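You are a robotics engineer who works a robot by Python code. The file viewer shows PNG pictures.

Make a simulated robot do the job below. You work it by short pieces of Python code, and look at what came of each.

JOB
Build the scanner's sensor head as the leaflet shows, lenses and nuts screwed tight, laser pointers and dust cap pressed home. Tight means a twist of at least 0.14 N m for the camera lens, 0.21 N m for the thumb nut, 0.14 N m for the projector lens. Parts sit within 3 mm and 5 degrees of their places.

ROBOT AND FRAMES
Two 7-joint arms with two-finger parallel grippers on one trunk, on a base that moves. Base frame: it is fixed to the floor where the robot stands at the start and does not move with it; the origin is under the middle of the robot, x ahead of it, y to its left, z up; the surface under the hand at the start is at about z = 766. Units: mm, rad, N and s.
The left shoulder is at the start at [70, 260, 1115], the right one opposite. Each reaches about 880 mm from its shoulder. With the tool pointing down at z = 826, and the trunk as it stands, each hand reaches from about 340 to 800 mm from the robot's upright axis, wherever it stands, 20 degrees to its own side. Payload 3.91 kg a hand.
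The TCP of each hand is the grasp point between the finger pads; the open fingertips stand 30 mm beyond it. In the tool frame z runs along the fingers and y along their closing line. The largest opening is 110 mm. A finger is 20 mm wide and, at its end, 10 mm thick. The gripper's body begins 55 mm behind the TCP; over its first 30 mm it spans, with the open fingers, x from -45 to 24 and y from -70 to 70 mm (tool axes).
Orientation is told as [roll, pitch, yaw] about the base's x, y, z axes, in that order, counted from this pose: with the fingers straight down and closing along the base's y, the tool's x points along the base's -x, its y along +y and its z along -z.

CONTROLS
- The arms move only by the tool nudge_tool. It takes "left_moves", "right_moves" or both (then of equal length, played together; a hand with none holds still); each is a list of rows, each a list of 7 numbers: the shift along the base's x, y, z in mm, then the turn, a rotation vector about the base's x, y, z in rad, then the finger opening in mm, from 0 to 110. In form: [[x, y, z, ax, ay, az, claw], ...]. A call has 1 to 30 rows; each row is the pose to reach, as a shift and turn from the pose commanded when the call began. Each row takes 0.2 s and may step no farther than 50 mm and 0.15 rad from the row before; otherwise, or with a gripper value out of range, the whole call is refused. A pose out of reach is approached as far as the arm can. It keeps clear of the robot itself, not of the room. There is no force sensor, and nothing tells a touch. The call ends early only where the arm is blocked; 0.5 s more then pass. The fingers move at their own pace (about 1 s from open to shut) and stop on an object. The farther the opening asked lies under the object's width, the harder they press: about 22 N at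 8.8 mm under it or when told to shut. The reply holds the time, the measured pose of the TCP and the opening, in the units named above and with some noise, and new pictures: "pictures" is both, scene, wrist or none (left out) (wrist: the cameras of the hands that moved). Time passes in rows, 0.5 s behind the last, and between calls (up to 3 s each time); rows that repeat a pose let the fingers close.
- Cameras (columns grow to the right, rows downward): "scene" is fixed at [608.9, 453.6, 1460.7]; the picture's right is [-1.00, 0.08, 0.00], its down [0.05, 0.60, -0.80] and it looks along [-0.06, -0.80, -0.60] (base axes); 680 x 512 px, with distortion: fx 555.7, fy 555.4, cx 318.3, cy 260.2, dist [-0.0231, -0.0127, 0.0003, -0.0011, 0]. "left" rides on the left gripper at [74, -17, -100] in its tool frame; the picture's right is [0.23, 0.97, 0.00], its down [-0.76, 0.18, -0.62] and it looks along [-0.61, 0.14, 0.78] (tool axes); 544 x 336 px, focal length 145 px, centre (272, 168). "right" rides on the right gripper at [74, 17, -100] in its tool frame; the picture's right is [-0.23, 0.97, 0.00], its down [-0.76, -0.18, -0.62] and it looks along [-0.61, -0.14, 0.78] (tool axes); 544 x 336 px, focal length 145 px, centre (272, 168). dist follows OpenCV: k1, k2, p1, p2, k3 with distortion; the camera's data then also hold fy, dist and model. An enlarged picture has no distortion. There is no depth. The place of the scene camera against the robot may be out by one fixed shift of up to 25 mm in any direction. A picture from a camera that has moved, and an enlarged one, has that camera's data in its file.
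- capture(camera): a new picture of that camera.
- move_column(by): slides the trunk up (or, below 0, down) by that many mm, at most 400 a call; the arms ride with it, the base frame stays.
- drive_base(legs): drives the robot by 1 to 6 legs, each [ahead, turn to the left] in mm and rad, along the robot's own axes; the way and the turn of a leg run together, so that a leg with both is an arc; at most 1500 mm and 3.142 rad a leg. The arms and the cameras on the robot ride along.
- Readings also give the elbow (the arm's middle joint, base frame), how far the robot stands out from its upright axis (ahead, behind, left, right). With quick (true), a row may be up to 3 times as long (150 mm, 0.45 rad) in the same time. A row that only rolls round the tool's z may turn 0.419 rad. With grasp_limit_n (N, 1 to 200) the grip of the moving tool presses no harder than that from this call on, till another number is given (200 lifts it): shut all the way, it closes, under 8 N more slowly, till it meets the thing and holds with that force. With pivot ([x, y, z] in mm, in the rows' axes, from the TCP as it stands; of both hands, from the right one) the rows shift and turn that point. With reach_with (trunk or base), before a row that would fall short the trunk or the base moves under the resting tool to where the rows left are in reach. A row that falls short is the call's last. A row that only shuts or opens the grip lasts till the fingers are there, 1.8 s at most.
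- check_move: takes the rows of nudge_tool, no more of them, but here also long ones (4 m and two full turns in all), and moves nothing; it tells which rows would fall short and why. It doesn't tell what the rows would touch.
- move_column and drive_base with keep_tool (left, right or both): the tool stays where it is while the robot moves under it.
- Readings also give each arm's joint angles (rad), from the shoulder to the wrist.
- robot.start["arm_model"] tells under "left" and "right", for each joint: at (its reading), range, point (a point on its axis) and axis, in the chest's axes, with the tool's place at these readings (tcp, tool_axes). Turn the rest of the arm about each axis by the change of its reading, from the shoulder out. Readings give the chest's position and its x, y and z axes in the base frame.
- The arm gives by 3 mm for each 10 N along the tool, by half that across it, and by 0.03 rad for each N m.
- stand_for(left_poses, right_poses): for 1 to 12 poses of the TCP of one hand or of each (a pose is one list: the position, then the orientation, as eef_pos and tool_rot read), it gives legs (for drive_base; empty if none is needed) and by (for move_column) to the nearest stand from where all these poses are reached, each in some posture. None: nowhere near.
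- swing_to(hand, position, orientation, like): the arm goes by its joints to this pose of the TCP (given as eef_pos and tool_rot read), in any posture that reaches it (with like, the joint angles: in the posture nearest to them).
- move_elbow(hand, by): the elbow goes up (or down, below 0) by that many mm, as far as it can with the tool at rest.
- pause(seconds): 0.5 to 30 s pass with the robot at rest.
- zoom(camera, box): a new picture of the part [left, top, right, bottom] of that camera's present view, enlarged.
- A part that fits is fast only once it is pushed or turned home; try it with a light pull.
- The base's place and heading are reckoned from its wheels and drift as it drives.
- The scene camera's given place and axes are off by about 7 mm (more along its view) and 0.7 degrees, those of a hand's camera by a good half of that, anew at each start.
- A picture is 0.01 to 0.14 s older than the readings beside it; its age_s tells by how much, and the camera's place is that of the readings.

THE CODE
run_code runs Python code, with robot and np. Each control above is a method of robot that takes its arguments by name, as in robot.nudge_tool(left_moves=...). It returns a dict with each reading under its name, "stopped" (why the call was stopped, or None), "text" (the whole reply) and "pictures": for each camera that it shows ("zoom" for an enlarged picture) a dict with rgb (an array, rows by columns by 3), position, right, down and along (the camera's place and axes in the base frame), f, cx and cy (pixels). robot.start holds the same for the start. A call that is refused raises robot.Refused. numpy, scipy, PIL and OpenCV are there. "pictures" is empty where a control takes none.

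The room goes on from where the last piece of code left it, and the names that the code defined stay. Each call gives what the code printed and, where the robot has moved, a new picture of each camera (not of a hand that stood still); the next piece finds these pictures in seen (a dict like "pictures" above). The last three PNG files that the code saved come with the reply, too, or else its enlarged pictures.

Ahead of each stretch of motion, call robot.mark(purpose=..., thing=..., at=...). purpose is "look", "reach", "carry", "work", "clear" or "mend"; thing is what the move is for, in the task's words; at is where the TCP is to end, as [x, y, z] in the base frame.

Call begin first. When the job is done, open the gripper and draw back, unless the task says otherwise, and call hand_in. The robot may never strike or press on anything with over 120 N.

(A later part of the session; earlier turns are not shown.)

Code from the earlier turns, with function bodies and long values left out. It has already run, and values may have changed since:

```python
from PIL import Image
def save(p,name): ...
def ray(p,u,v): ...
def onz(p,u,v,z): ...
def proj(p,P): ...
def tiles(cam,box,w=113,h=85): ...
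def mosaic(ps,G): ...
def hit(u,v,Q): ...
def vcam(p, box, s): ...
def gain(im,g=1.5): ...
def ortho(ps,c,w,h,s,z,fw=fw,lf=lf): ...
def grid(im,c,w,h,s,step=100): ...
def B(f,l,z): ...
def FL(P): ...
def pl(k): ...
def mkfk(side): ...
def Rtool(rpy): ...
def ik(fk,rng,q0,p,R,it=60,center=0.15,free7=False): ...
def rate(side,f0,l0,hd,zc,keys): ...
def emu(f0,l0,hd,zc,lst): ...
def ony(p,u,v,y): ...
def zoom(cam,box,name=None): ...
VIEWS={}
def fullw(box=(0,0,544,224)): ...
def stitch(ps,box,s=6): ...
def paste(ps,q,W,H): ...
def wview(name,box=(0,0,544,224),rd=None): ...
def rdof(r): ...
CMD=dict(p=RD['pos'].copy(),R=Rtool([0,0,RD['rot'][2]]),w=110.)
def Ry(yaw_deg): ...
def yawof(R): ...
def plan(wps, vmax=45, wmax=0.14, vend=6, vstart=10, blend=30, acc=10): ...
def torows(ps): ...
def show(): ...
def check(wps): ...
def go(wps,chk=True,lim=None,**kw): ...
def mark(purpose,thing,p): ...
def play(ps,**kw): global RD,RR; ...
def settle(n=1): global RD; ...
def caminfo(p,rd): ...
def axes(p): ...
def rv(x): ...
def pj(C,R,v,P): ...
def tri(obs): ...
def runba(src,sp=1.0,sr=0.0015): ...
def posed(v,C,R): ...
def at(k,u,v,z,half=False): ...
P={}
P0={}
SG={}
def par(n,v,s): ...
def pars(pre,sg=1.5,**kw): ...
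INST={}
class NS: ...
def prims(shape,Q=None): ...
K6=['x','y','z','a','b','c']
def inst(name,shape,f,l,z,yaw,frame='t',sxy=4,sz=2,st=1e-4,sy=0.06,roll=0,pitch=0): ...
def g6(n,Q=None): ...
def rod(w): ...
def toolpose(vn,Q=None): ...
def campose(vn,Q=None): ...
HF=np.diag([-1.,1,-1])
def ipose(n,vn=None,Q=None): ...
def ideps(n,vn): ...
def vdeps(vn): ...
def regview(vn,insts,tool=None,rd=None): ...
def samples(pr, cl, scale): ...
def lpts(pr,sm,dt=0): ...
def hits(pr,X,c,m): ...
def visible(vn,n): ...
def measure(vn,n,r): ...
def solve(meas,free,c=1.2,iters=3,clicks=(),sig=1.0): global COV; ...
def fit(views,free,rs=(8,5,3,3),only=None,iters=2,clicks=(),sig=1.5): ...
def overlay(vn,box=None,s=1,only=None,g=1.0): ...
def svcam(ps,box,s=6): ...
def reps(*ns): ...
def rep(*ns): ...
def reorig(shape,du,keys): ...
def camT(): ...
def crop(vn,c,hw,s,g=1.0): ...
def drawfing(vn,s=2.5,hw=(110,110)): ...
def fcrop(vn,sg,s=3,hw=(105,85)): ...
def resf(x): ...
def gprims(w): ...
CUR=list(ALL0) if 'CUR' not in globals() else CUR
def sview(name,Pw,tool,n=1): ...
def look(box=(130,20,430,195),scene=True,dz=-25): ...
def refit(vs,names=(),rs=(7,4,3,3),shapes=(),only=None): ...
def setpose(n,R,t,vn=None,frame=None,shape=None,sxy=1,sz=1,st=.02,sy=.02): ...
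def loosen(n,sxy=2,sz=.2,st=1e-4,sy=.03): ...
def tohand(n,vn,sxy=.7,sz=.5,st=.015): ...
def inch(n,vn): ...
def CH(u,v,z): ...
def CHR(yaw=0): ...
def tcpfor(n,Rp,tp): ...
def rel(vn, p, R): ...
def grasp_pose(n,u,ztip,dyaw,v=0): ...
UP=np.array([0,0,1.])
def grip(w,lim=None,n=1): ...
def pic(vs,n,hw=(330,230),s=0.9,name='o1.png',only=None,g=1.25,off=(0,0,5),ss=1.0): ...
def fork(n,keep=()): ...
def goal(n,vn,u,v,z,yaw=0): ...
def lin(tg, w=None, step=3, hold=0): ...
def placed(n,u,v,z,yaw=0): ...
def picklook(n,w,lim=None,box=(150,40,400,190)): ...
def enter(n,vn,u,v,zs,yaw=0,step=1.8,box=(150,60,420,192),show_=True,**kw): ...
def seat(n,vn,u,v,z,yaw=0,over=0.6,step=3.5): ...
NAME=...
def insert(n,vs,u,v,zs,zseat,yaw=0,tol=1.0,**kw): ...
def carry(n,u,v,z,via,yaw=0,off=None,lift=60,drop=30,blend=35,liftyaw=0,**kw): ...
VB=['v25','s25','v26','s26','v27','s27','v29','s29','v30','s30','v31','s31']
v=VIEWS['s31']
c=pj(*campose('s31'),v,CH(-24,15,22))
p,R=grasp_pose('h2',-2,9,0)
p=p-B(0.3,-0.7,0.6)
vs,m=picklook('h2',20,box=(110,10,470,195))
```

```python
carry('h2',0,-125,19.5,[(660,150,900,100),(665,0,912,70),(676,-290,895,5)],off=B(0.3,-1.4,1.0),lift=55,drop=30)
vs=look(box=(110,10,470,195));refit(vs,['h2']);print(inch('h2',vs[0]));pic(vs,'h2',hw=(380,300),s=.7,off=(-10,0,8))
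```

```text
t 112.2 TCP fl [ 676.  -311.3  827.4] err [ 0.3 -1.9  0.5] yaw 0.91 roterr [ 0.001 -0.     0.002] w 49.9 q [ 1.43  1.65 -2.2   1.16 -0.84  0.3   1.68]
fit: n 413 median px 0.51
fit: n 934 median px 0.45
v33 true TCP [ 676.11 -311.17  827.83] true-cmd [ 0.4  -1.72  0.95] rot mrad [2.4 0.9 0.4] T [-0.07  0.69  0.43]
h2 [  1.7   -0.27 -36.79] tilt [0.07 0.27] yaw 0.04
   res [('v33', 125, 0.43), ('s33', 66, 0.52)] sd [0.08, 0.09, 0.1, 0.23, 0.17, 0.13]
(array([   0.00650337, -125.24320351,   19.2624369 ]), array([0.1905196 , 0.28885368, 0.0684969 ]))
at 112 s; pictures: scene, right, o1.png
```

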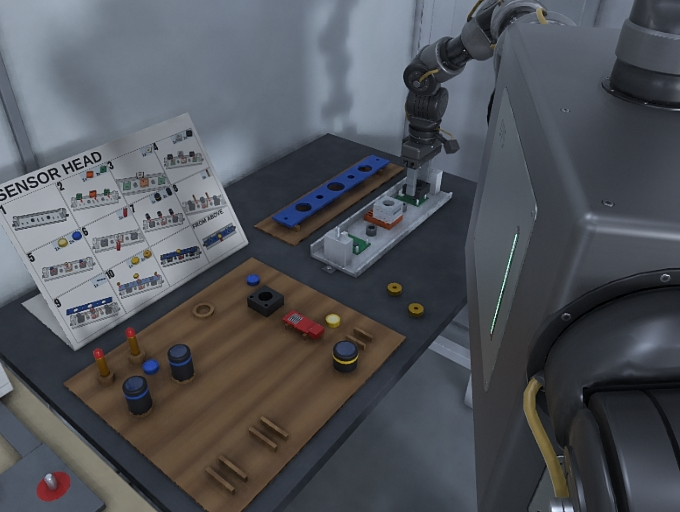

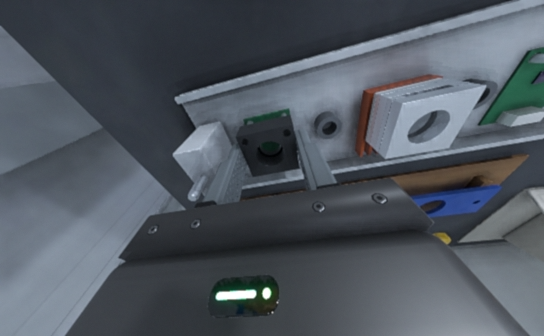

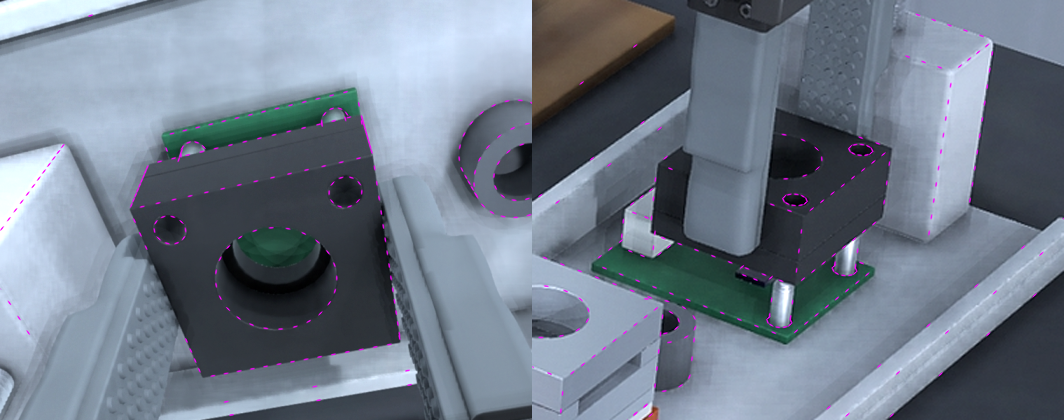

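```python
vs=insert('h2',vs,0,-125,[17,11.5],3.3,off=(-10,0,10),tol=1.2)
mark('clear','lens holder',CMD['p']+UP*60)
grip(57);placed('h2',0,-125,3.3)
p,R=grasp_pose('h1',-2,9,180);p=p-B(0,-1.0,0.8)
mark('reach','lens holder',p)
go([(CMD['p']+UP*80,CMD['R'],57),(B(680,-170,900),Ry(25),60),(B(685,20,903),Ry(65),64),(B(692,180,880),R,66),(p+UP*45,R,66),(p,R,66)],blend=30,vmax=48,wmax=.146)
vs,m=picklook('h1',20,box=(110,10,470,195));pic(vs,m,hw=(380,300),s=.6,name='o2.png',off=(-5,0,15),g=1.8)
```

```text
t 113.6 TCP fl [ 674.4 -310.6  819.8] err [-1.2 -1.6  0.7] yaw 0.68 roterr [-0.003  0.001 -0.001] w 49.9 q [ 1.37  1.63 -2.22  1.17 -0.77  0.3   1.73]
fit: n 300 median px 0.85
fit: n 820 median px 0.37
v34 true TCP [ 675.47 -310.81  820.01] true-cmd [-0.05 -1.72  0.89] rot mrad [-3.5  1.5 -1. ] T [ 0.43 -0.17  0.73]
h2 [  1.69  -0.27 -36.79] tilt [0.09 0.39] yaw 0.05
   res [('v34', 124, 0.45), ('s34', 66, 0.33)] sd [0.08, 0.09, 0.11, 0.24, 0.17, 0.12]
in chassis [  -0.48 -125.22   11.44] [-0.31  0.16 -0.08]
t 114.5 TCP fl [ 676.3 -310.6  813.1] err [ 0.6 -1.5  2.7] yaw 0.8 roterr [-0.    -0.002  0.001] w 49.9 q [ 1.35  1.61 -2.25  1.15 -0.7   0.33  1.76]
fit: n 283 median px 0.51
fit: n 796 median px 0.41
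v35 true TCP [ 676.02 -310.6   811.91] true-cmd [ 0.31 -1.53  1.54] rot mrad [ 0.4 -2.5 -1. ] T [ 0.13 -0.01 -0.01]
h2 [  1.83  -0.29 -36.95] tilt [0.07 0.22] yaw 0.04
   res [('v35', 124, 0.33), ('s35', 66, 0.31)] sd [0.07, 0.09, 0.1, 0.23, 0.17, 0.12]
seated [   0.41 -124.8     3.2 ] [ 0.04 -0.33 -0.05]
t 115.2 TCP fl [ 676.5 -310.7  812.8] err [ 0.8 -1.6  2.4] yaw 0.8 roterr [-0.    -0.002  0.001] w 56.9 q [ 1.35  1.61 -2.26  1.15 -0.7   0.33  1.76]
t 119.8 TCP fl [692.5 199.8 804.4] err [-0.  -1.5  1. ] yaw 90.35 roterr [0.001 0.004 0.003] w 66.2 q [ 1.31  0.86 -1.84  1.78 -1.14 -0.26  1.38]
t 120.8 TCP fl [692.3 200.4 804.2] err [-0.2 -0.9  0.8] yaw 90.35 roterr [0.001 0.004 0.003] w 49.9 q [ 1.31  0.86 -1.84  1.78 -1.14 -0.26  1.38]
fit: n 216 median px 0.94
fit: n 479 median px 0.41
v36 true TCP [691.94 200.49 804.3 ] true-cmd [-0.55 -0.81  0.95] rot mrad [2.1 3.7 3.1] T [0.19 0.41 0.25]
h1 [692.24 198.83 767.99] tilt [-0.02  0.06] yaw -89.74
   res [('v36', 114, 0.52), ('s36', 79, 0.2)] sd [0.07, 0.07, 0.07, 0.15, 0.16, 0.12]
h1 [ -1.74  -0.42 -36.31] tilt [-0.15  0.14] yaw 179.92
at 121 s; pictures: scene, right, o1.png, o2.png
```

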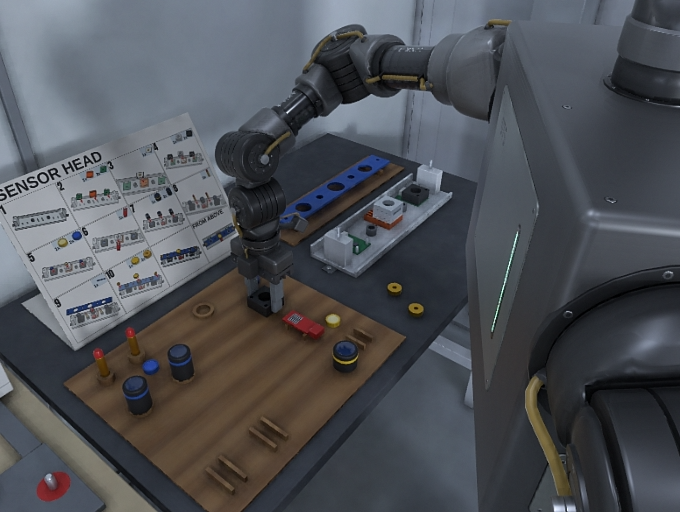

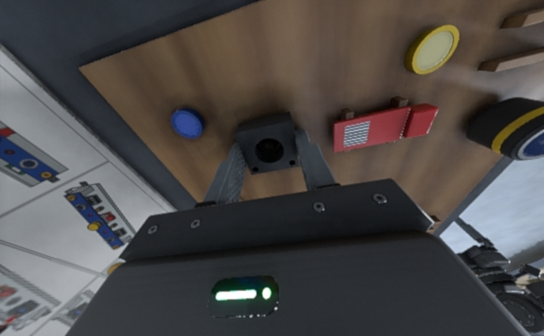

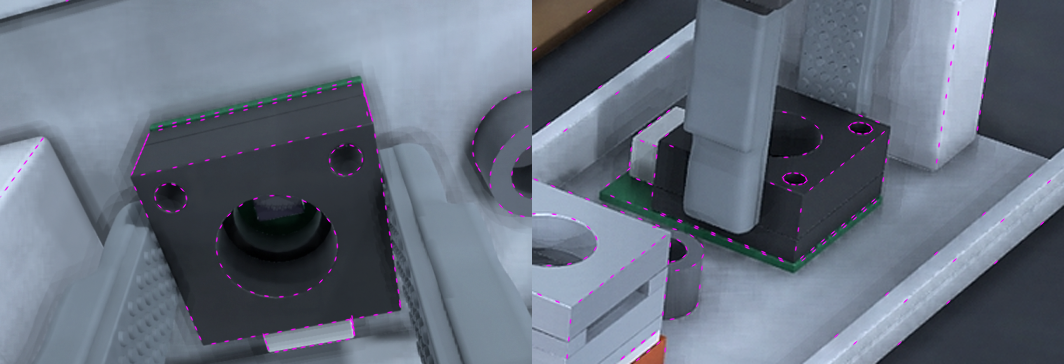

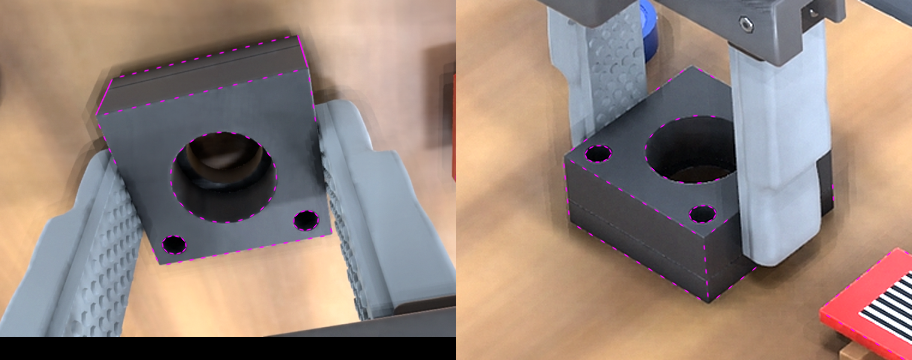

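```python
carry('h1',0,125,19.5,[(686,90,908,135),(678,-58,912,181)],off=B(0.5,-0.8,0.6),lift=55,drop=35,blend=28)
vs=look(box=(110,10,470,195));refit(vs,['h1']);print(inch('h1',vs[0]));pic(vs,'h1',hw=(380,300),s=.7,off=(-10,0,8))
```

```text
t 125.2 TCP fl [671.8 -61.6 827.3] err [-0.4 -0.9  0.3] yaw 180.82 roterr [-0.003  0.    -0.001] w 49.9 q [ 1.31  1.49 -1.93  1.84 -0.98 -0.18 -0.77]
fit: n 458 median px 0.6
fit: n 999 median px 0.39
v37 true TCP [672.49 -61.8  826.41] true-cmd [ 0.27 -1.14 -0.58] rot mrad [-5.2 -0.6 -2.9] T [ 0.65  0.06 -0.19]
h1 [ -1.73  -0.36 -36.43] tilt [-0.13 -0.21] yaw 179.84
   res [('v37', 125, 0.46), ('s37', 62, 0.21)] sd [0.08, 0.08, 0.08, 0.22, 0.16, 0.12]
(array([ -0.231525  , 124.40976166,  18.19296805]), array([-0.319684  ,  0.32326725, -0.24166144]))
at 125 s; pictures: scene, right, o1.png
```

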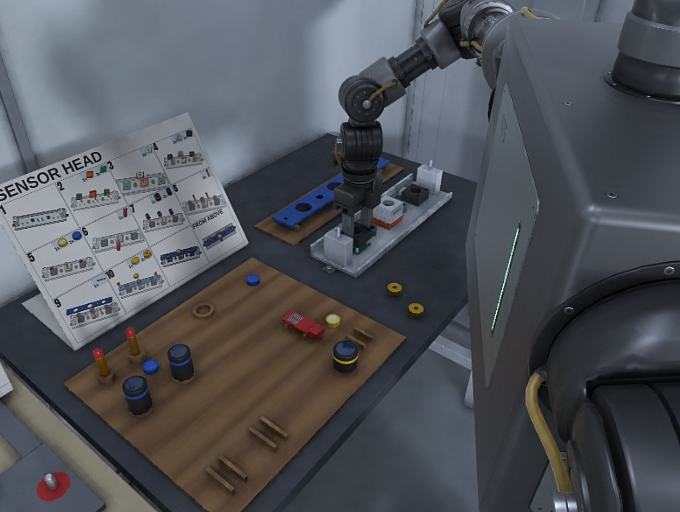

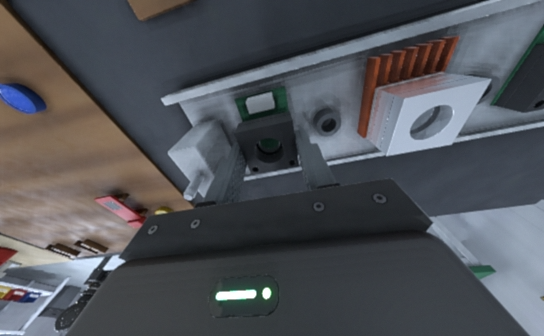

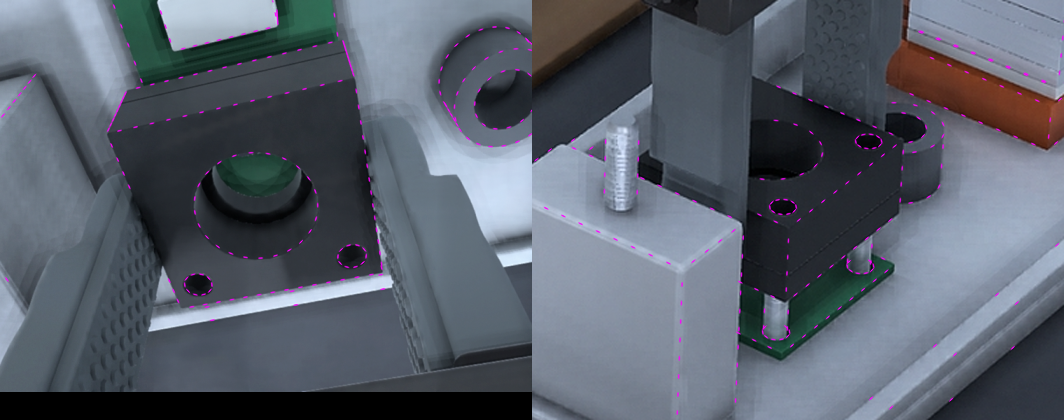

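```python
vs=insert('h1',vs,0,125,[17.5,16.5,11.5],3.2,off=(-10,0,10),tol=1.2)
mark('clear','lens holder',CMD['p']+UP*60)
grip(57);placed('h1',0,125,3.2)
p,R=grasp_pose('f1',0,4.8,180.8);p=p-B(0.2,-0.9,0.7)
mark('reach','blue filter',p)
go([(CMD['p']+UP*92,CMD['R'],57),(B(715,50,903),R,48),(B(755,155,875),R,42),(p+UP*40,R,40),(p,R,40)],blend=28)
vs,m=picklook('f1',0,box=(110,10,470,195));pic(vs,m,hw=(250,190),s=1.0,name='o2.png',off=(0,0,5),g=1.3)
```

```text
t 126.6 TCP fl [672.7 -59.5 820.8] err [0.4 0.7 0.5] yaw 181.11 roterr [ 0.002  0.004 -0.   ] w 49.9 q [ 1.29  1.49 -1.94  1.83 -0.94 -0.17 -0.8 ]
fit: n 349 median px 0.94
fit: n 887 median px 0.43
v38 true TCP [672.44 -61.55 820.56] true-cmd [ 0.21 -1.27  0.26] rot mrad [1.4 3.5 1.2] T [-0.67 -0.85 -0.19]
h1 [ -1.69  -0.38 -36.32] tilt [-0.24 -0.29] yaw 179.92
   res [('v38', 126, 0.55), ('s38', 67, 0.29)] sd [0.08, 0.07, 0.09, 0.21, 0.17, 0.11]
in chassis [ -0.25 125.14  12.45] [0.49 0.32 0.31]
t 127.8 TCP fl [671.6 -60.4 812.7] err [-0.6 -0.2  2.3] yaw 181.17 roterr [ 0.002 -0.     0.004] w 49.9 q [ 1.27  1.48 -1.95  1.82 -0.91 -0.19 -0.8 ]
fit: n 331 median px 0.62
fit: n 821 median px 0.4
v39 true TCP [672.2  -61.67 812.06] true-cmd [-0.06 -1.47  1.63] rot mrad [ 0.7 -0.7  3.4] T [ 0.32 -0.8   0.37]
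h1 [ -1.79  -0.36 -36.28] tilt [-0.15 -0.14] yaw 179.9
   res [('v39', 126, 0.52), ('s39', 67, 0.23)] sd [0.08, 0.08, 0.09, 0.22, 0.17, 0.11]
seated [ -0.14 124.82   4.02] [ 0.11 -0.23  0.27]
t 128.5 TCP fl [671.6 -60.7 812.4] err [-0.6 -0.5  2. ] yaw 181.17 roterr [ 0.002 -0.     0.004] w 56.7 q [ 1.27  1.48 -1.95  1.82 -0.91 -0.18 -0.8 ]
t 131.8 TCP fl [759.3 162.6 799.6] err [-1.  -1.8  0.3] yaw 180.65 roterr [ 0.002  0.004 -0.003] w 39.6 q [ 1.34  0.89 -1.9   1.52 -1.06 -0.12 -0.44]
t 132.6 TCP fl [759.9 162.1 800.8] err [-0.5 -2.4  1.5] yaw 180.65 roterr [ 0.003  0.004 -0.003] w 24.5 q [ 1.34  0.89 -1.9   1.52 -1.06 -0.12 -0.44]
fit: n 38 median px 0.24
fit: n 137 median px 0.34
v40 true TCP [760.24 162.21 800.32] true-cmd [-0.12 -2.24  1.05] rot mrad [ 1.7  4.2 -2.1] T [ 0.25  0.28 -0.06]
f1 [760.63 162.65 768.01] tilt [ 0.01 -0.  ] yaw 0.0
   res [('v40', 48, 0.42), ('s40', 20, 0.35)] sd [0.11, 0.14, 0.15, 0.22, 0.21, 0.0]
f1 [ -0.53  -0.38 -32.31] tilt [0.09 0.24] yaw 179.32
at 133 s; pictures: scene, right, o1.png, o2.png
```

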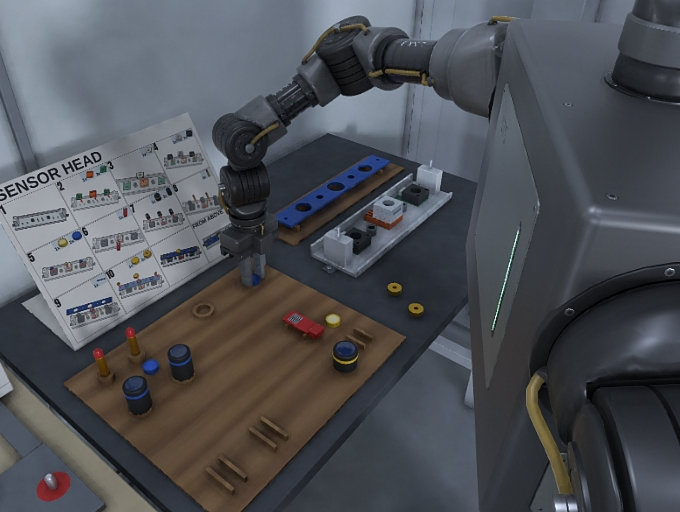

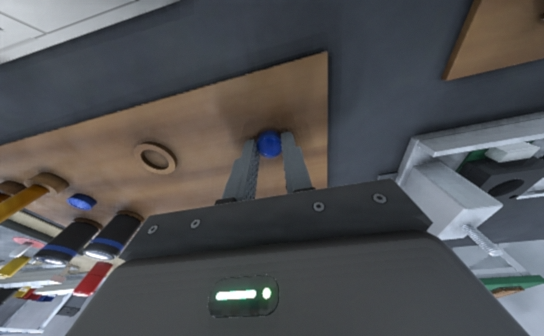

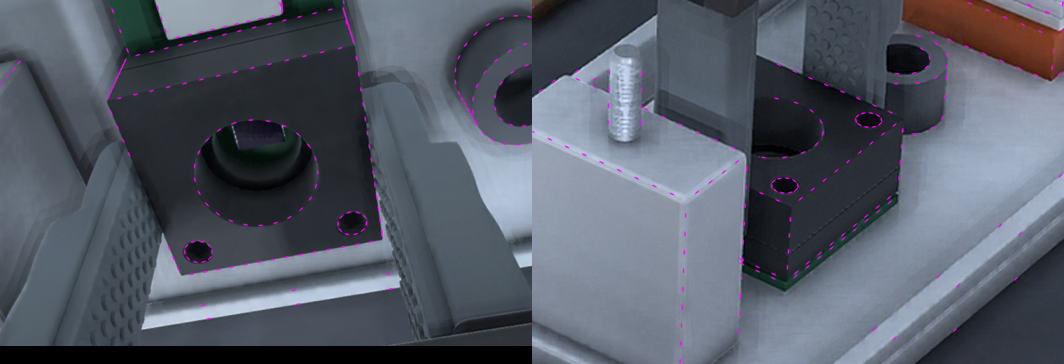

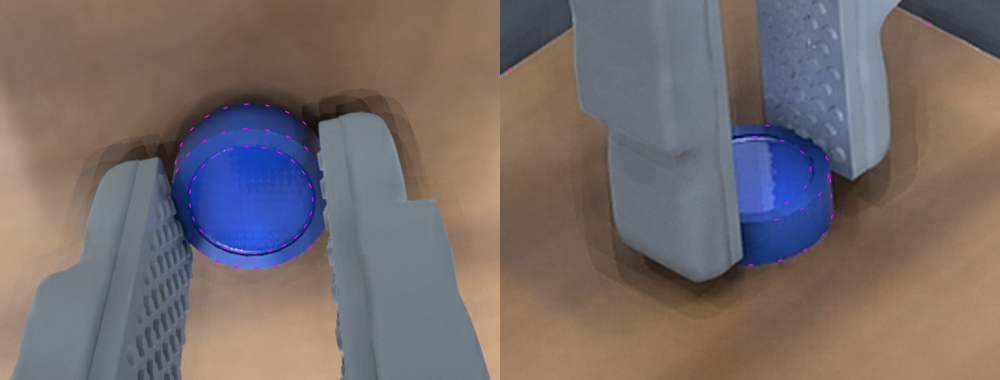

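```python
def rel_to(n,tn,vn,top=0):
    R,t=ipose(n,vn);Rc,tc=ipose(tn,vn);Rl=Rc.T@R
    return Rc.T@(t-tc)-[0,0,top],np.rad2deg([-Rl[1,2],Rl[0,2]])
def goalr(n,vn,tp,tilt=False):
    # round part: keep the hand's yaw, put the part's origin at tp
    Rt,pt=toolpose(vn);R,t=ipose(n,vn);c=VIEWS[vn]['cmd']
    if tilt:
        ax=np.cross(R[:,2],UP);Rd=rod(ax*np.arcsin(np.linalg.norm(ax))/max(np.linalg.norm(ax),1e-9))
    else: Rd=np.eye(3)
    return rel(vn,tp-Rd@(t-pt),Rd@Rt)
def carryr(n,tp,via,yaw,off,lift=60,drop=30,blend=30,**kw):
    R=Ry(yaw);p=tp-(R@HF)@g6(n)[:3]-off;w=CMD['w'];mark('carry',NAME[n],p)
    go([(CMD['p']+UP*lift,CMD['R'],w)]+[(B(*q[:3]),Ry(q[3]),w) for q in via]+[(p+UP*drop,R,w),(p,R,w)],blend=blend,vmax=48,wmax=.146,**kw)
def top(n,z): R,t=ipose(n);return t+R@[0,0,z]
for n in('h1','h2','hous'):
    for k,s in zip(K6,[.4,.4,.6,.003,.003,.01]): SG[n+':'+k]=s
HH=P['holder.h']
carryr('f1',top('h1',HH+2.5),[(715,50,900,180.8),(679,-58,903,180.8)],180.8,B(0.3,-1.1,0.3),lift=55,drop=30,blend=26)
vs=look(box=(110,10,470,195));refit(vs,['f1','h1']);print(rel_to('f1','h1',vs[0],HH));pic(vs,'f1',hw=(280,210),s=1.0,off=(0,0,0),g=1.6)
```

```text
t 135.9 TCP fl [672.1 -61.4 832.3] err [-1.5 -1.   0.2] yaw 180.65 roterr [ 0.003  0.002 -0.003] w 24.5 q [ 1.33  1.5  -1.93  1.85 -1.   -0.17 -0.78]
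fit: n 318 median px 1.04
fit: n 833 median px 0.63
v41 true TCP [672.44 -61.73 832.21] true-cmd [-1.09 -1.33  0.12] rot mrad [ 1.1  2.8 -2.6] T [ 0.44 -0.26  0.35]
f1 [ -0.72  -0.25 -31.95] tilt [-0.01  0.01] yaw 179.32
   res [('v41', 49, 0.51), ('s41', 15, 0.79)] sd [0.16, 0.11, 0.22, 0.67, 0.6, 0.0]
h1 [  0.   124.69   3.06] tilt [ 0.05 -0.01] yaw 0.13
   res [('v41', 46, 0.73), ('s41', 54, 0.17)] sd [0.09, 0.09, 0.12, 0.15, 0.16, 0.21]
(array([-1.29140778,  0.02375812,  2.81569698]), array([0.02998166, 0.15395709]))
at 136 s; pictures: scene, right, o1.png
```

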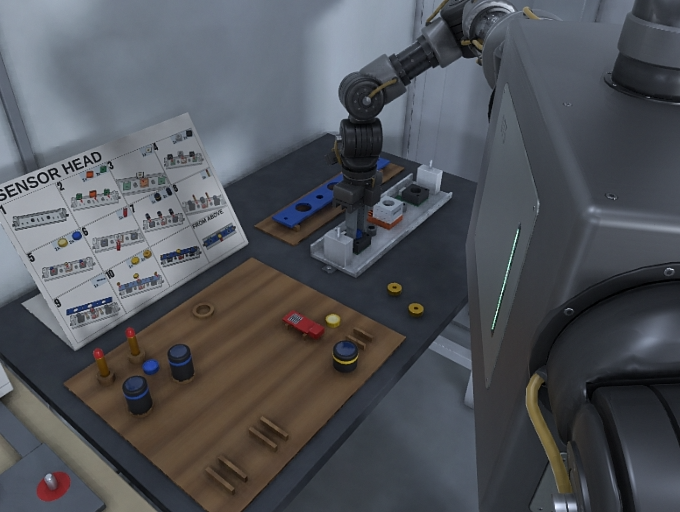

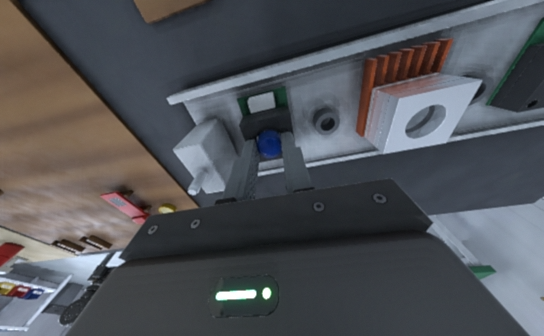

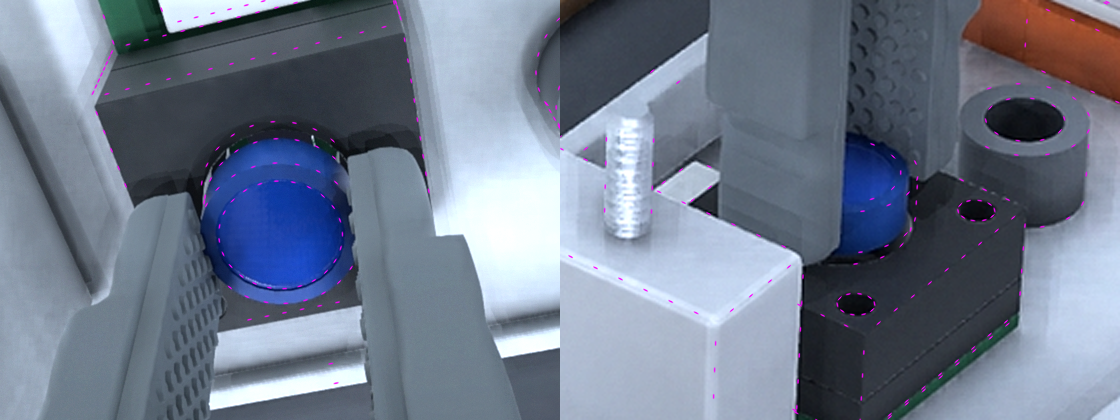

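```python
def dip(n,tn,H,vs,zs,step=1.5,fitn=None,box=(150,60,420,192),**kw):
    lin([goalr(n,vs[0],top(tn,H+z)) for z in zs],step=step)
    vs=look(box=box);refit(vs,[n]+(fitn or []));a=rel_to(n,tn,vs[0],H);print('rel',a[0].round(2),a[1].round(2));pic(vs,n,**{**dict(hw=(280,210),s=.9,off=(0,0,3),g=1.6),**kw});return vs,a
mark('work','blue filter',CMD['p']-UP*7)
vs,a=dip('f1','h1',HH,vs,[1.8,0.8,-1.3])
```

```text
t 136.9 TCP fl [673.7 -60.6 829.1] err [-1.1 -0.2  1.1] yaw 180.88 roterr [0.001 0.001 0.001] w 24.5 q [ 1.32  1.49 -1.93  1.84 -0.99 -0.17 -0.78]
fit: n 376 median px 1.01
fit: n 923 median px 0.42
v42 true TCP [674.71 -60.76 829.92] true-cmd [-0.11 -0.36  1.94] rot mrad [-0.4  0.7 -1.8] T [ 0.76 -1.06  1.05]
f1 [ -0.66  -0.36 -32.07] tilt [-0.14  0.3 ] yaw 179.32
   res [('v42', 48, 0.36), ('s42', 16, 0.22)] sd [0.13, 0.1, 0.18, 0.65, 0.59, 0.0]
rel [1.   1.03 0.4 ] [ 0.08 -0.25]
at 137 s; pictures: scene, o1.png
```

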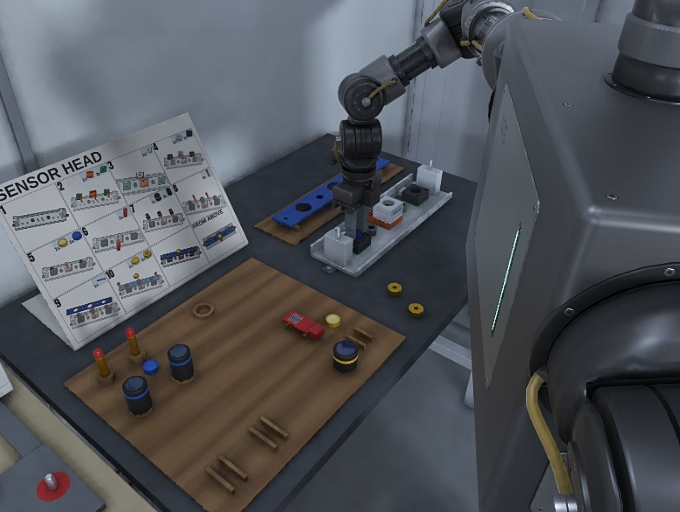

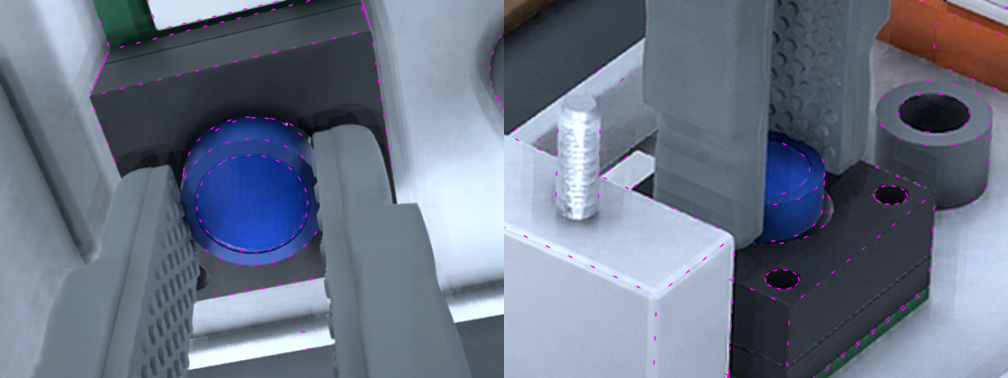

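```python
def slide_in(n,tn,H,a,k=1.1,dz=0,**kw):
    R,_=ipose(tn);d=-R@np.array([a[0][0],a[0][1],0])*k
    lin([(CMD['p']+d+UP*dz,CMD['R'])],step=0.5)
    vs=look(box=(150,60,420,192));refit(vs,[n]);a=rel_to(n,tn,vs[0],H);print('rel',a[0].round(2),a[1].round(2));pic(vs,n,**{**dict(hw=(280,210),s=.9,off=(0,0,3),g=1.6),**kw});return vs,a
vs,a=slide_in('f1','h1',HH,a)
```

```text
t 138.0 TCP fl [674.7 -61.3 828.6] err [1.  0.3 0.6] yaw 180.88 roterr [0.001 0.002 0.001] w 24.5 q [ 1.32  1.5  -1.93  1.84 -0.98 -0.17 -0.78]
fit: n 432 median px 0.55
fit: n 899 median px 0.47
v43 true TCP [673.95 -62.7  829.37] true-cmd [ 0.2  -1.16  1.39] rot mrad [ 0.2  1.4 -0.9] T [-0.08 -0.49  0.68]
f1 [ -0.62  -0.37 -32.08] tilt [-0.08  0.22] yaw 179.32
   res [('v43', 48, 0.33), ('s43', 16, 0.98)] sd [0.14, 0.1, 0.19, 0.64, 0.59, 0.0]
rel [ 0.14 -0.88 -0.16] [ 0.05 -0.13]
at 138 s; pictures: scene, o1.png
```

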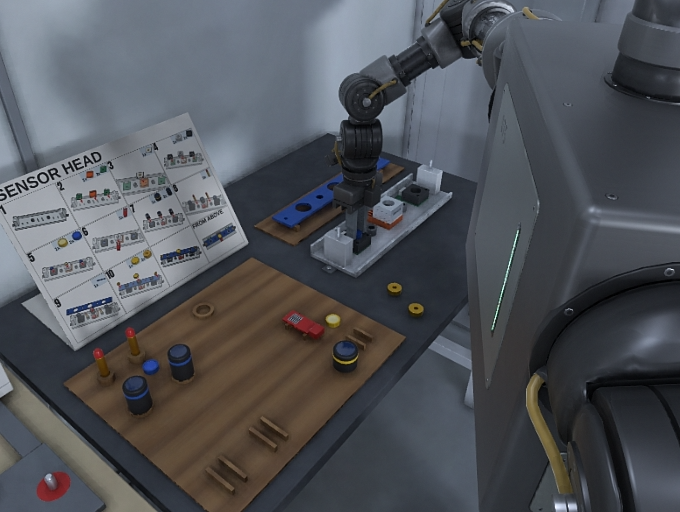

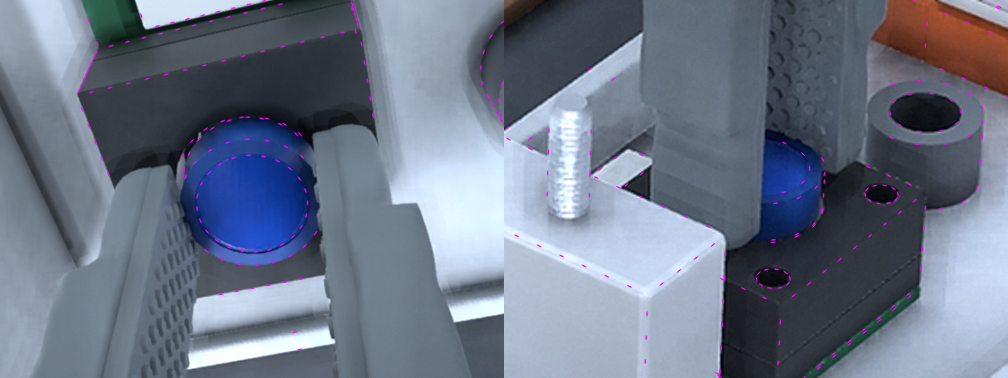

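```python
refit(vs,['f1','h1']);a=rel_to('f1','h1',vs[0],HH);print(a)
vs,a=slide_in('f1','h1',HH,a,k=0.9,dz=-1.5)
```

```text
fit: n 364 median px 0.54
fit: n 904 median px 0.41
v43 true TCP [673.97 -62.75 829.32] true-cmd [ 0.23 -1.2   1.34] rot mrad [ 0.5  1.5 -1.3] T [-0.09 -0.54  0.64]
f1 [ -0.62  -0.36 -32.07] tilt [-0.08  0.22] yaw 179.32
   res [('v43', 48, 0.33), ('s43', 16, 0.99)] sd [0.14, 0.1, 0.19, 0.64, 0.59, 0.0]
h1 [  0.21 124.58   3.22] tilt [0.  0.1] yaw -0.35
   res [('v43', 68, 0.4), ('s43', 56, 0.19)] sd [0.07, 0.08, 0.1, 0.15, 0.13, 0.15]
(array([-0.082889  , -0.82861241, -0.36741437]), array([ 0.10721757, -0.23602037]))
t 139.1 TCP fl [673.  -63.2 827.6] err [-0.8 -2.4  1.1] yaw 180.88 roterr [0.001 0.002 0.001] w 24.5 q [ 1.31  1.5  -1.93  1.83 -0.98 -0.17 -0.78]
fit: n 421 median px 1.03
fit: n 890 median px 0.39
v44 true TCP [673.84 -62.52 827.34] true-cmd [ 0.02 -1.72  0.86] rot mrad [ 1.   1.5 -1.6] T [ 0.77 -0.52  0.39]
f1 [ -0.66  -0.33 -32.03] tilt [0.18 0.26] yaw 179.32
   res [('v44', 40, 0.39), ('s44', 11, 0.2)] sd [0.17, 0.11, 0.21, 0.66, 0.59, 0.0]
rel [-0.18 -0.62 -2.31] [-0.12 -0.27]
at 139 s; pictures: scene, o1.png
```

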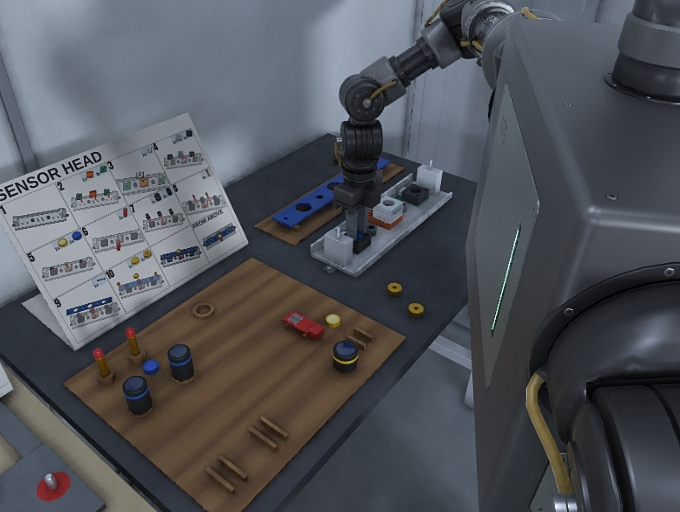

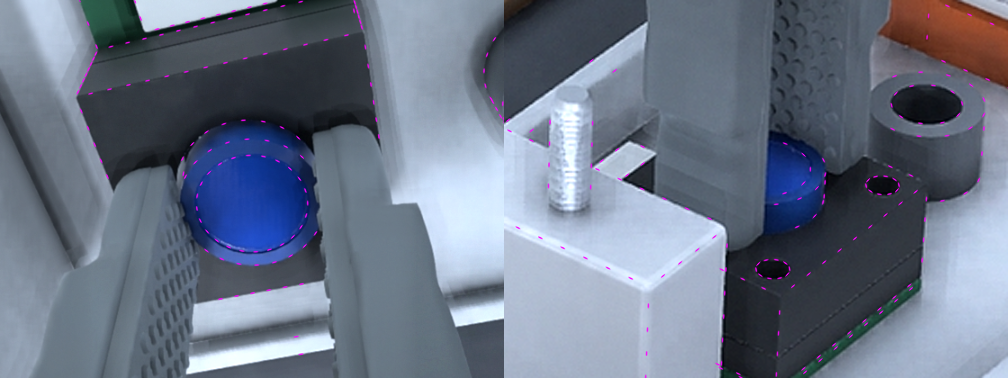

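```python
def drop_in(n,tn,H,a,depth,zexp):
    R,_=ipose(tn);d=-R@np.array([a[0][0],a[0][1],0])*.7
    lin([(CMD['p']+d+UP*(-depth-a[0][2]),CMD['R'])],step=1.2)
    mark('clear',NAME[n],CMD['p']);grip(38)
    fork(n);inst(n,INST[n]['shape'],0,0,zexp,0,frame=tn,sxy=.3,sz=3,st=.03,sy=1e-4)
    vs=look(box=(150,60,420,192));refit(vs,[]);pic(vs,tn,hw=(280,210),s=1.0,off=(0,0,H-4),g=1.8,only=[tn]);return vs
vs=drop_in('f1','h1',HH,a,4.0,6)
```

```text
t 139.7 TCP fl [673.  -62.2 826.1] err [-1.  -1.8  1.3] yaw 180.65 roterr [-0.     0.003 -0.003] w 24.5 q [ 1.31  1.49 -1.93  1.83 -0.97 -0.17 -0.78]
t 140.5 TCP fl [673.1 -62.3 826. ] err [-0.8 -1.9  1.2] yaw 180.82 roterr [0.002 0.001 0.   ] w 37.4 q [ 1.31  1.49 -1.93  1.83 -0.97 -0.17 -0.78]
fit: n 451 median px 0.6
fit: n 849 median px 0.47
v45 true TCP [673.94 -62.58 825.94] true-cmd [-0.   -2.21  1.14] rot mrad [ 0.3  1.6 -1.4] T [ 0.27 -0.01  0.01]
at 141 s; pictures: scene, right, o1.png
```

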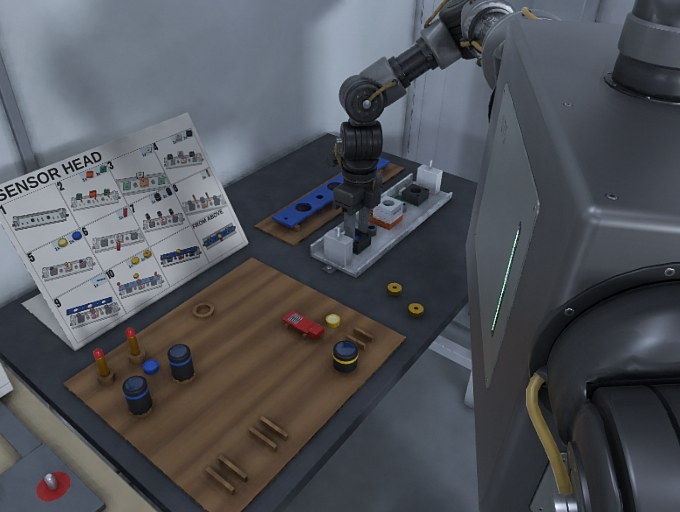

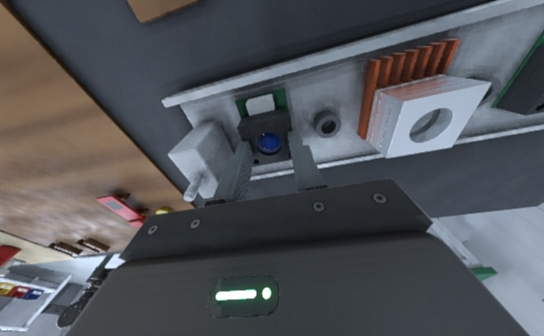

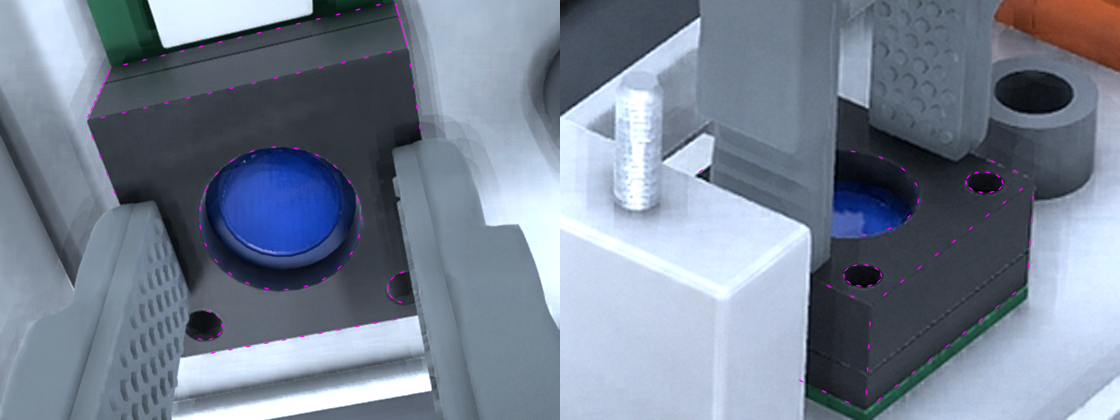

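```python
def inbore(n,tn,vn,H,rb=13.0):
    # fit depth and tilt of a disc lying in a bore, from the rim arcs seen through the bore
    v=VIEWS[vn];keep=v['insts'];v['insts']=[n];best=[]
    Rc,tc=ipose(tn,vn);cl=Rc.T@(campose(vn)[0]-tc)
    def meas(r):
        o=measure(vn,n,r)
        if o is None: return None
        R,t=ipose(n,vn);X=(lpts(prims(INST[n]['shape']),o['sm'])@R.T+t-tc)@Rc;k=(H-X[:,2])/(cl[2]-X[:,2]);Y=X+(cl-X)*k[:,None]
        ok=(np.hypot(Y[:,0],Y[:,1])<rb)&np.array([s[1]==1 and s[2]==1 for s in o['sm']])
        o['sm']=[s for s,a in zip(o['sm'],ok) if a]
        for q in('m','nm','w'): o[q]=o[q][ok]
        return o if ok.sum()>5 else None
    for z in np.arange(2,20,.5):
        P[n+':z']=z;o=meas(3)
        if o: solve([o],lambda k:k==n+':z',iters=1);best.append((float((o['w']*np.exp(-o['r']**2/2)).sum()),z))
    z=max(best)[1];P[n+':z']=P0[n+':z']=z
    for r in(4,3): o=meas(r);solve([o],lambda k:k.startswith(n+':'),iters=2)
    rep(n);print('support',sorted(best)[-3:],len(o['r']),np.median(np.abs(o['r'])).round(2))
    pic([vn],n,hw=(130,110),s=2,off=(0,0,9),g=1.8,name='o3.png');v['insts']=keep
inbore('f1','h1',vs[0],HH)
CUR.remove('f1')
p,R=grasp_pose('f2',0,4.8,180.8);p=p-B(0.1,-1.0,0.8)
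mark('reach','blue filter',p)
go([(CMD['p']+UP*78,CMD['R'],38),(B(690,60,905),R,38),(B(728,400,895),R,38),(p+UP*60,R,38),(p,R,38)],blend=28)
vs,m=picklook('f2',0,box=(110,10,470,195));pic(vs,m,hw=(250,190),s=.8,name='o2.png',off=(0,0,5),g=1.3)
```

```text
f1 [0.09 0.03 8.07] tilt [0.49 1.59] yaw 0.0
support [(16.02319874254983, np.float64(8.5)), (19.04729652122563, np.float64(7.5)), (21.904240830937887, np.float64(8.0))] 36 0.34
t 144.8 TCP fl [727.6 435.8 798.4] err [-2.1 -0.1 -0.7] yaw 180.59 roterr [ 0.001  0.005 -0.004] w 37.4 q [ 1.37  0.2  -1.95  1.04 -1.11  0.03 -0.18]
t 145.6 TCP fl [727.5 436.  798.2] err [-2.1  0.1 -0.9] yaw 180.77 roterr [ 0.003  0.003 -0.001] w 24.2 q [ 1.37  0.2  -1.95  1.04 -1.11  0.03 -0.19]
fit: n 85 median px 2.0
fit: n 318 median px 0.63
v46 true TCP [728.44 435.9  797.76] true-cmd [-1.16 -0.01 -1.39] rot mrad [ 1.5  2.6 -1.7] T [ 0.81 -0.27 -0.2 ]
f2 [729.59 436.   768.16] tilt [0.02 0.05] yaw 0.0
   res [('v46', 31, 1.2), ('s46', 24, 0.48)] sd [0.1, 0.13, 0.12, 0.23, 0.22, 0.0]
f2 [ -1.23  -0.04 -29.59] tilt [0.06 0.09] yaw 179.3
at 146 s; pictures: scene, right, o3.png, o2.png
```

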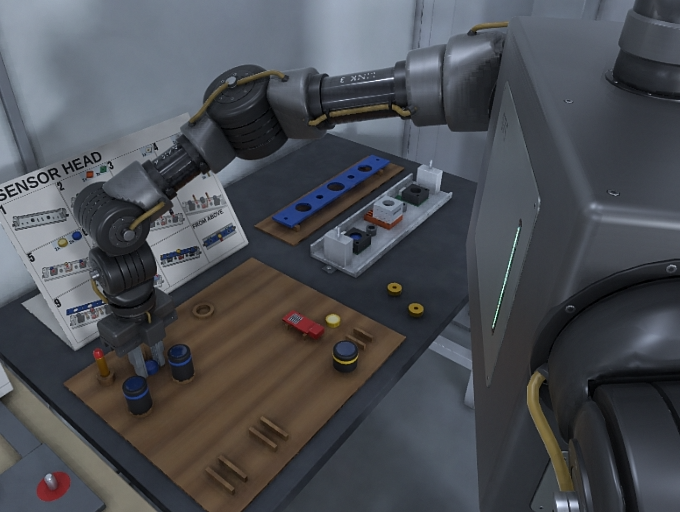

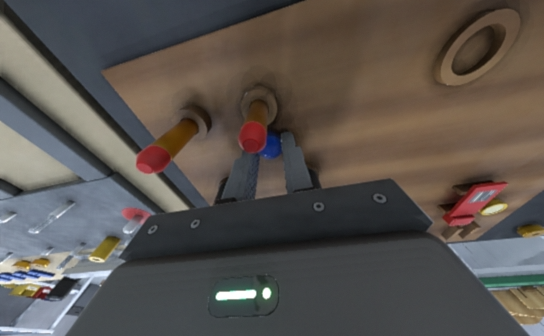

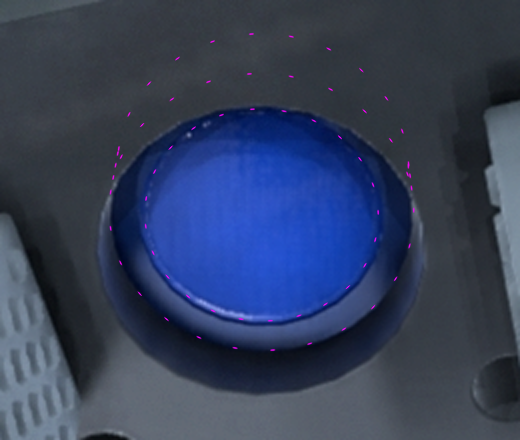

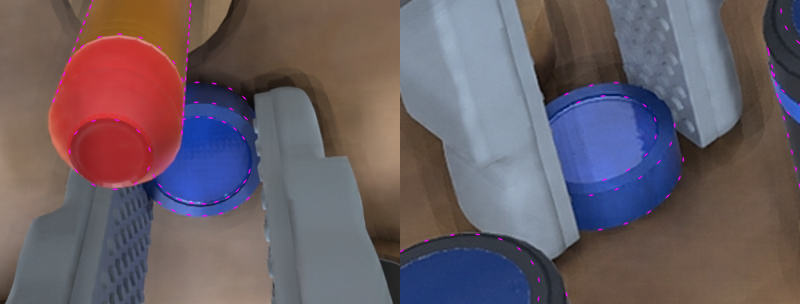

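```python
carryr('f2',top('h2',HH+2.2),[(720,300,895,180.8),(690,20,903,180.8),(678,-280,890,180.8)],180.8,B(0.3,-1.5,0.9),lift=85,drop=30,blend=30)
vs=look(box=(110,10,470,195));refit(vs,['f2','h2']);print(rel_to('f2','h2',vs[0],HH));pic(vs,'f2',hw=(280,210),s=.9,off=(0,0,0),g=1.6)
```

```text
t 151.0 TCP fl [ 676.6 -310.7  830.9] err [ 0.3 -1.   2.3] yaw 180.77 roterr [ 0.003  0.003 -0.001] w 24.2 q [ 1.43  1.65 -2.2   1.16 -0.86  0.3  -1.46]
fit: n 480 median px 0.79
fit: n 982 median px 0.53
v47 true TCP [ 676.61 -311.46  830.58] true-cmd [ 0.34 -1.82  2.  ] rot mrad [ 1.8  5.3 -0.1] T [-0.29 -0.64 -0.77]
f2 [ -0.95  -0.4  -29.91] tilt [-0.17  0.09] yaw 179.3
   res [('v47', 48, 0.45), ('s47', 13, 0.64)] sd [0.16, 0.11, 0.22, 0.63, 0.56, 0.0]
h2 [   0.46 -124.86    3.03] tilt [0.03 0.11] yaw 0.03
   res [('v47', 72, 0.46), ('s47', 70, 0.19)] sd [0.07, 0.08, 0.1, 0.15, 0.13, 0.16]
(array([-0.90664059, -0.02790286,  3.24583774]), array([0.24610485, 0.09972674]))
at 151 s; pictures: scene, right, o1.png
```

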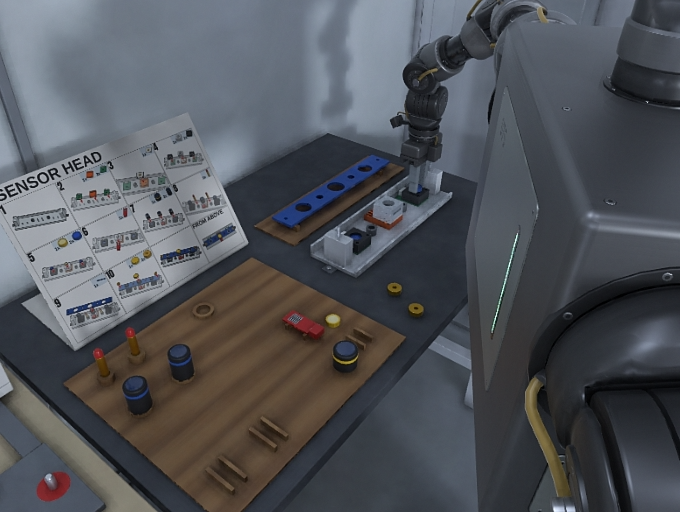

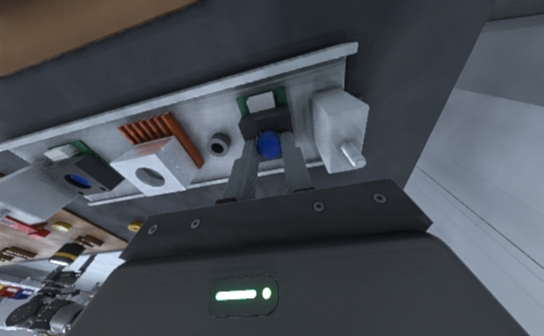

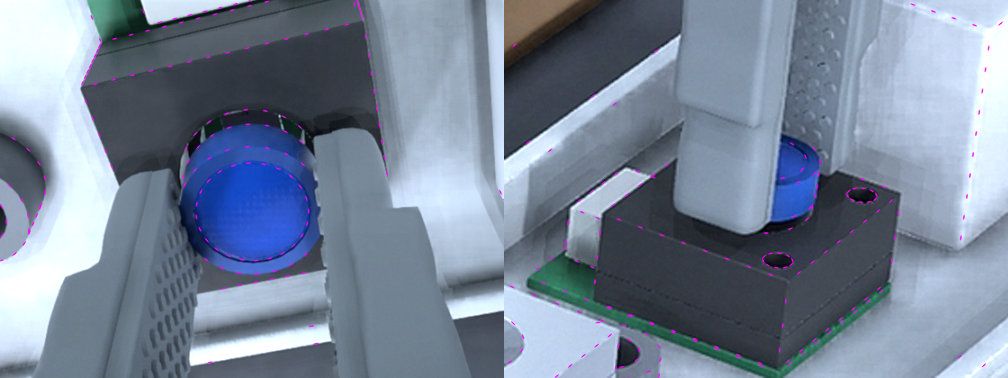

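```python
def meanoff(p):
    l=FL(p)[1]
    return B(np.interp(l,[-320,-186,-60],[.3,.6,.1]),np.interp(l,[-320,-186,-60],[-1.65,-1.4,-1.15]),np.interp(l,[-320,-186,-60],[1.0,.8,.5]))
def goalr(n,vn,tp,k=0.5):
    Rt,pt=toolpose(vn);R,t=ipose(n,vn);c=VIEWS[vn]['cmd']
    off=k*(pt-c['p'])+(1-k)*meanoff(pt)
    return tp-(t-pt)-off,c['R']
mark('work','blue filter',CMD['p']-UP*6)
vs,a=dip('f2','h2',HH,vs,[1.8,0.8,-1.8],fitn=['h2'])
```

```text
t 152.1 TCP fl [ 676.7 -311.4  825.3] err [-0.4 -1.7  1.3] yaw 180.77 roterr [ 0.001  0.001 -0.001] w 24.2 q [ 1.36  1.63 -2.19  1.15 -0.8   0.32 -1.43]
fit: n 325 median px 0.81
fit: n 858 median px 0.49
v48 true TCP [ 677.37 -311.31  825.85] true-cmd [ 0.2  -1.62  1.81] rot mrad [0.6 2.1 0.2] T [ 0.13 -0.87  0.65]
f2 [ -1.01  -0.42 -29.78] tilt [-0.06 -0.1 ] yaw 179.3
   res [('v48', 40, 0.3), ('s48', 10, 0.83)] sd [0.2, 0.12, 0.27, 0.69, 0.57, 0.0]
h2 [   0.48 -124.78    2.87] tilt [0.04 0.13] yaw 0.17
   res [('v48', 71, 0.42), ('s48', 70, 0.26)] sd [0.07, 0.08, 0.1, 0.15, 0.13, 0.16]
rel [-0.01  0.02 -1.19] [0.06 0.1 ]
at 152 s; pictures: scene, right, o1.png
```

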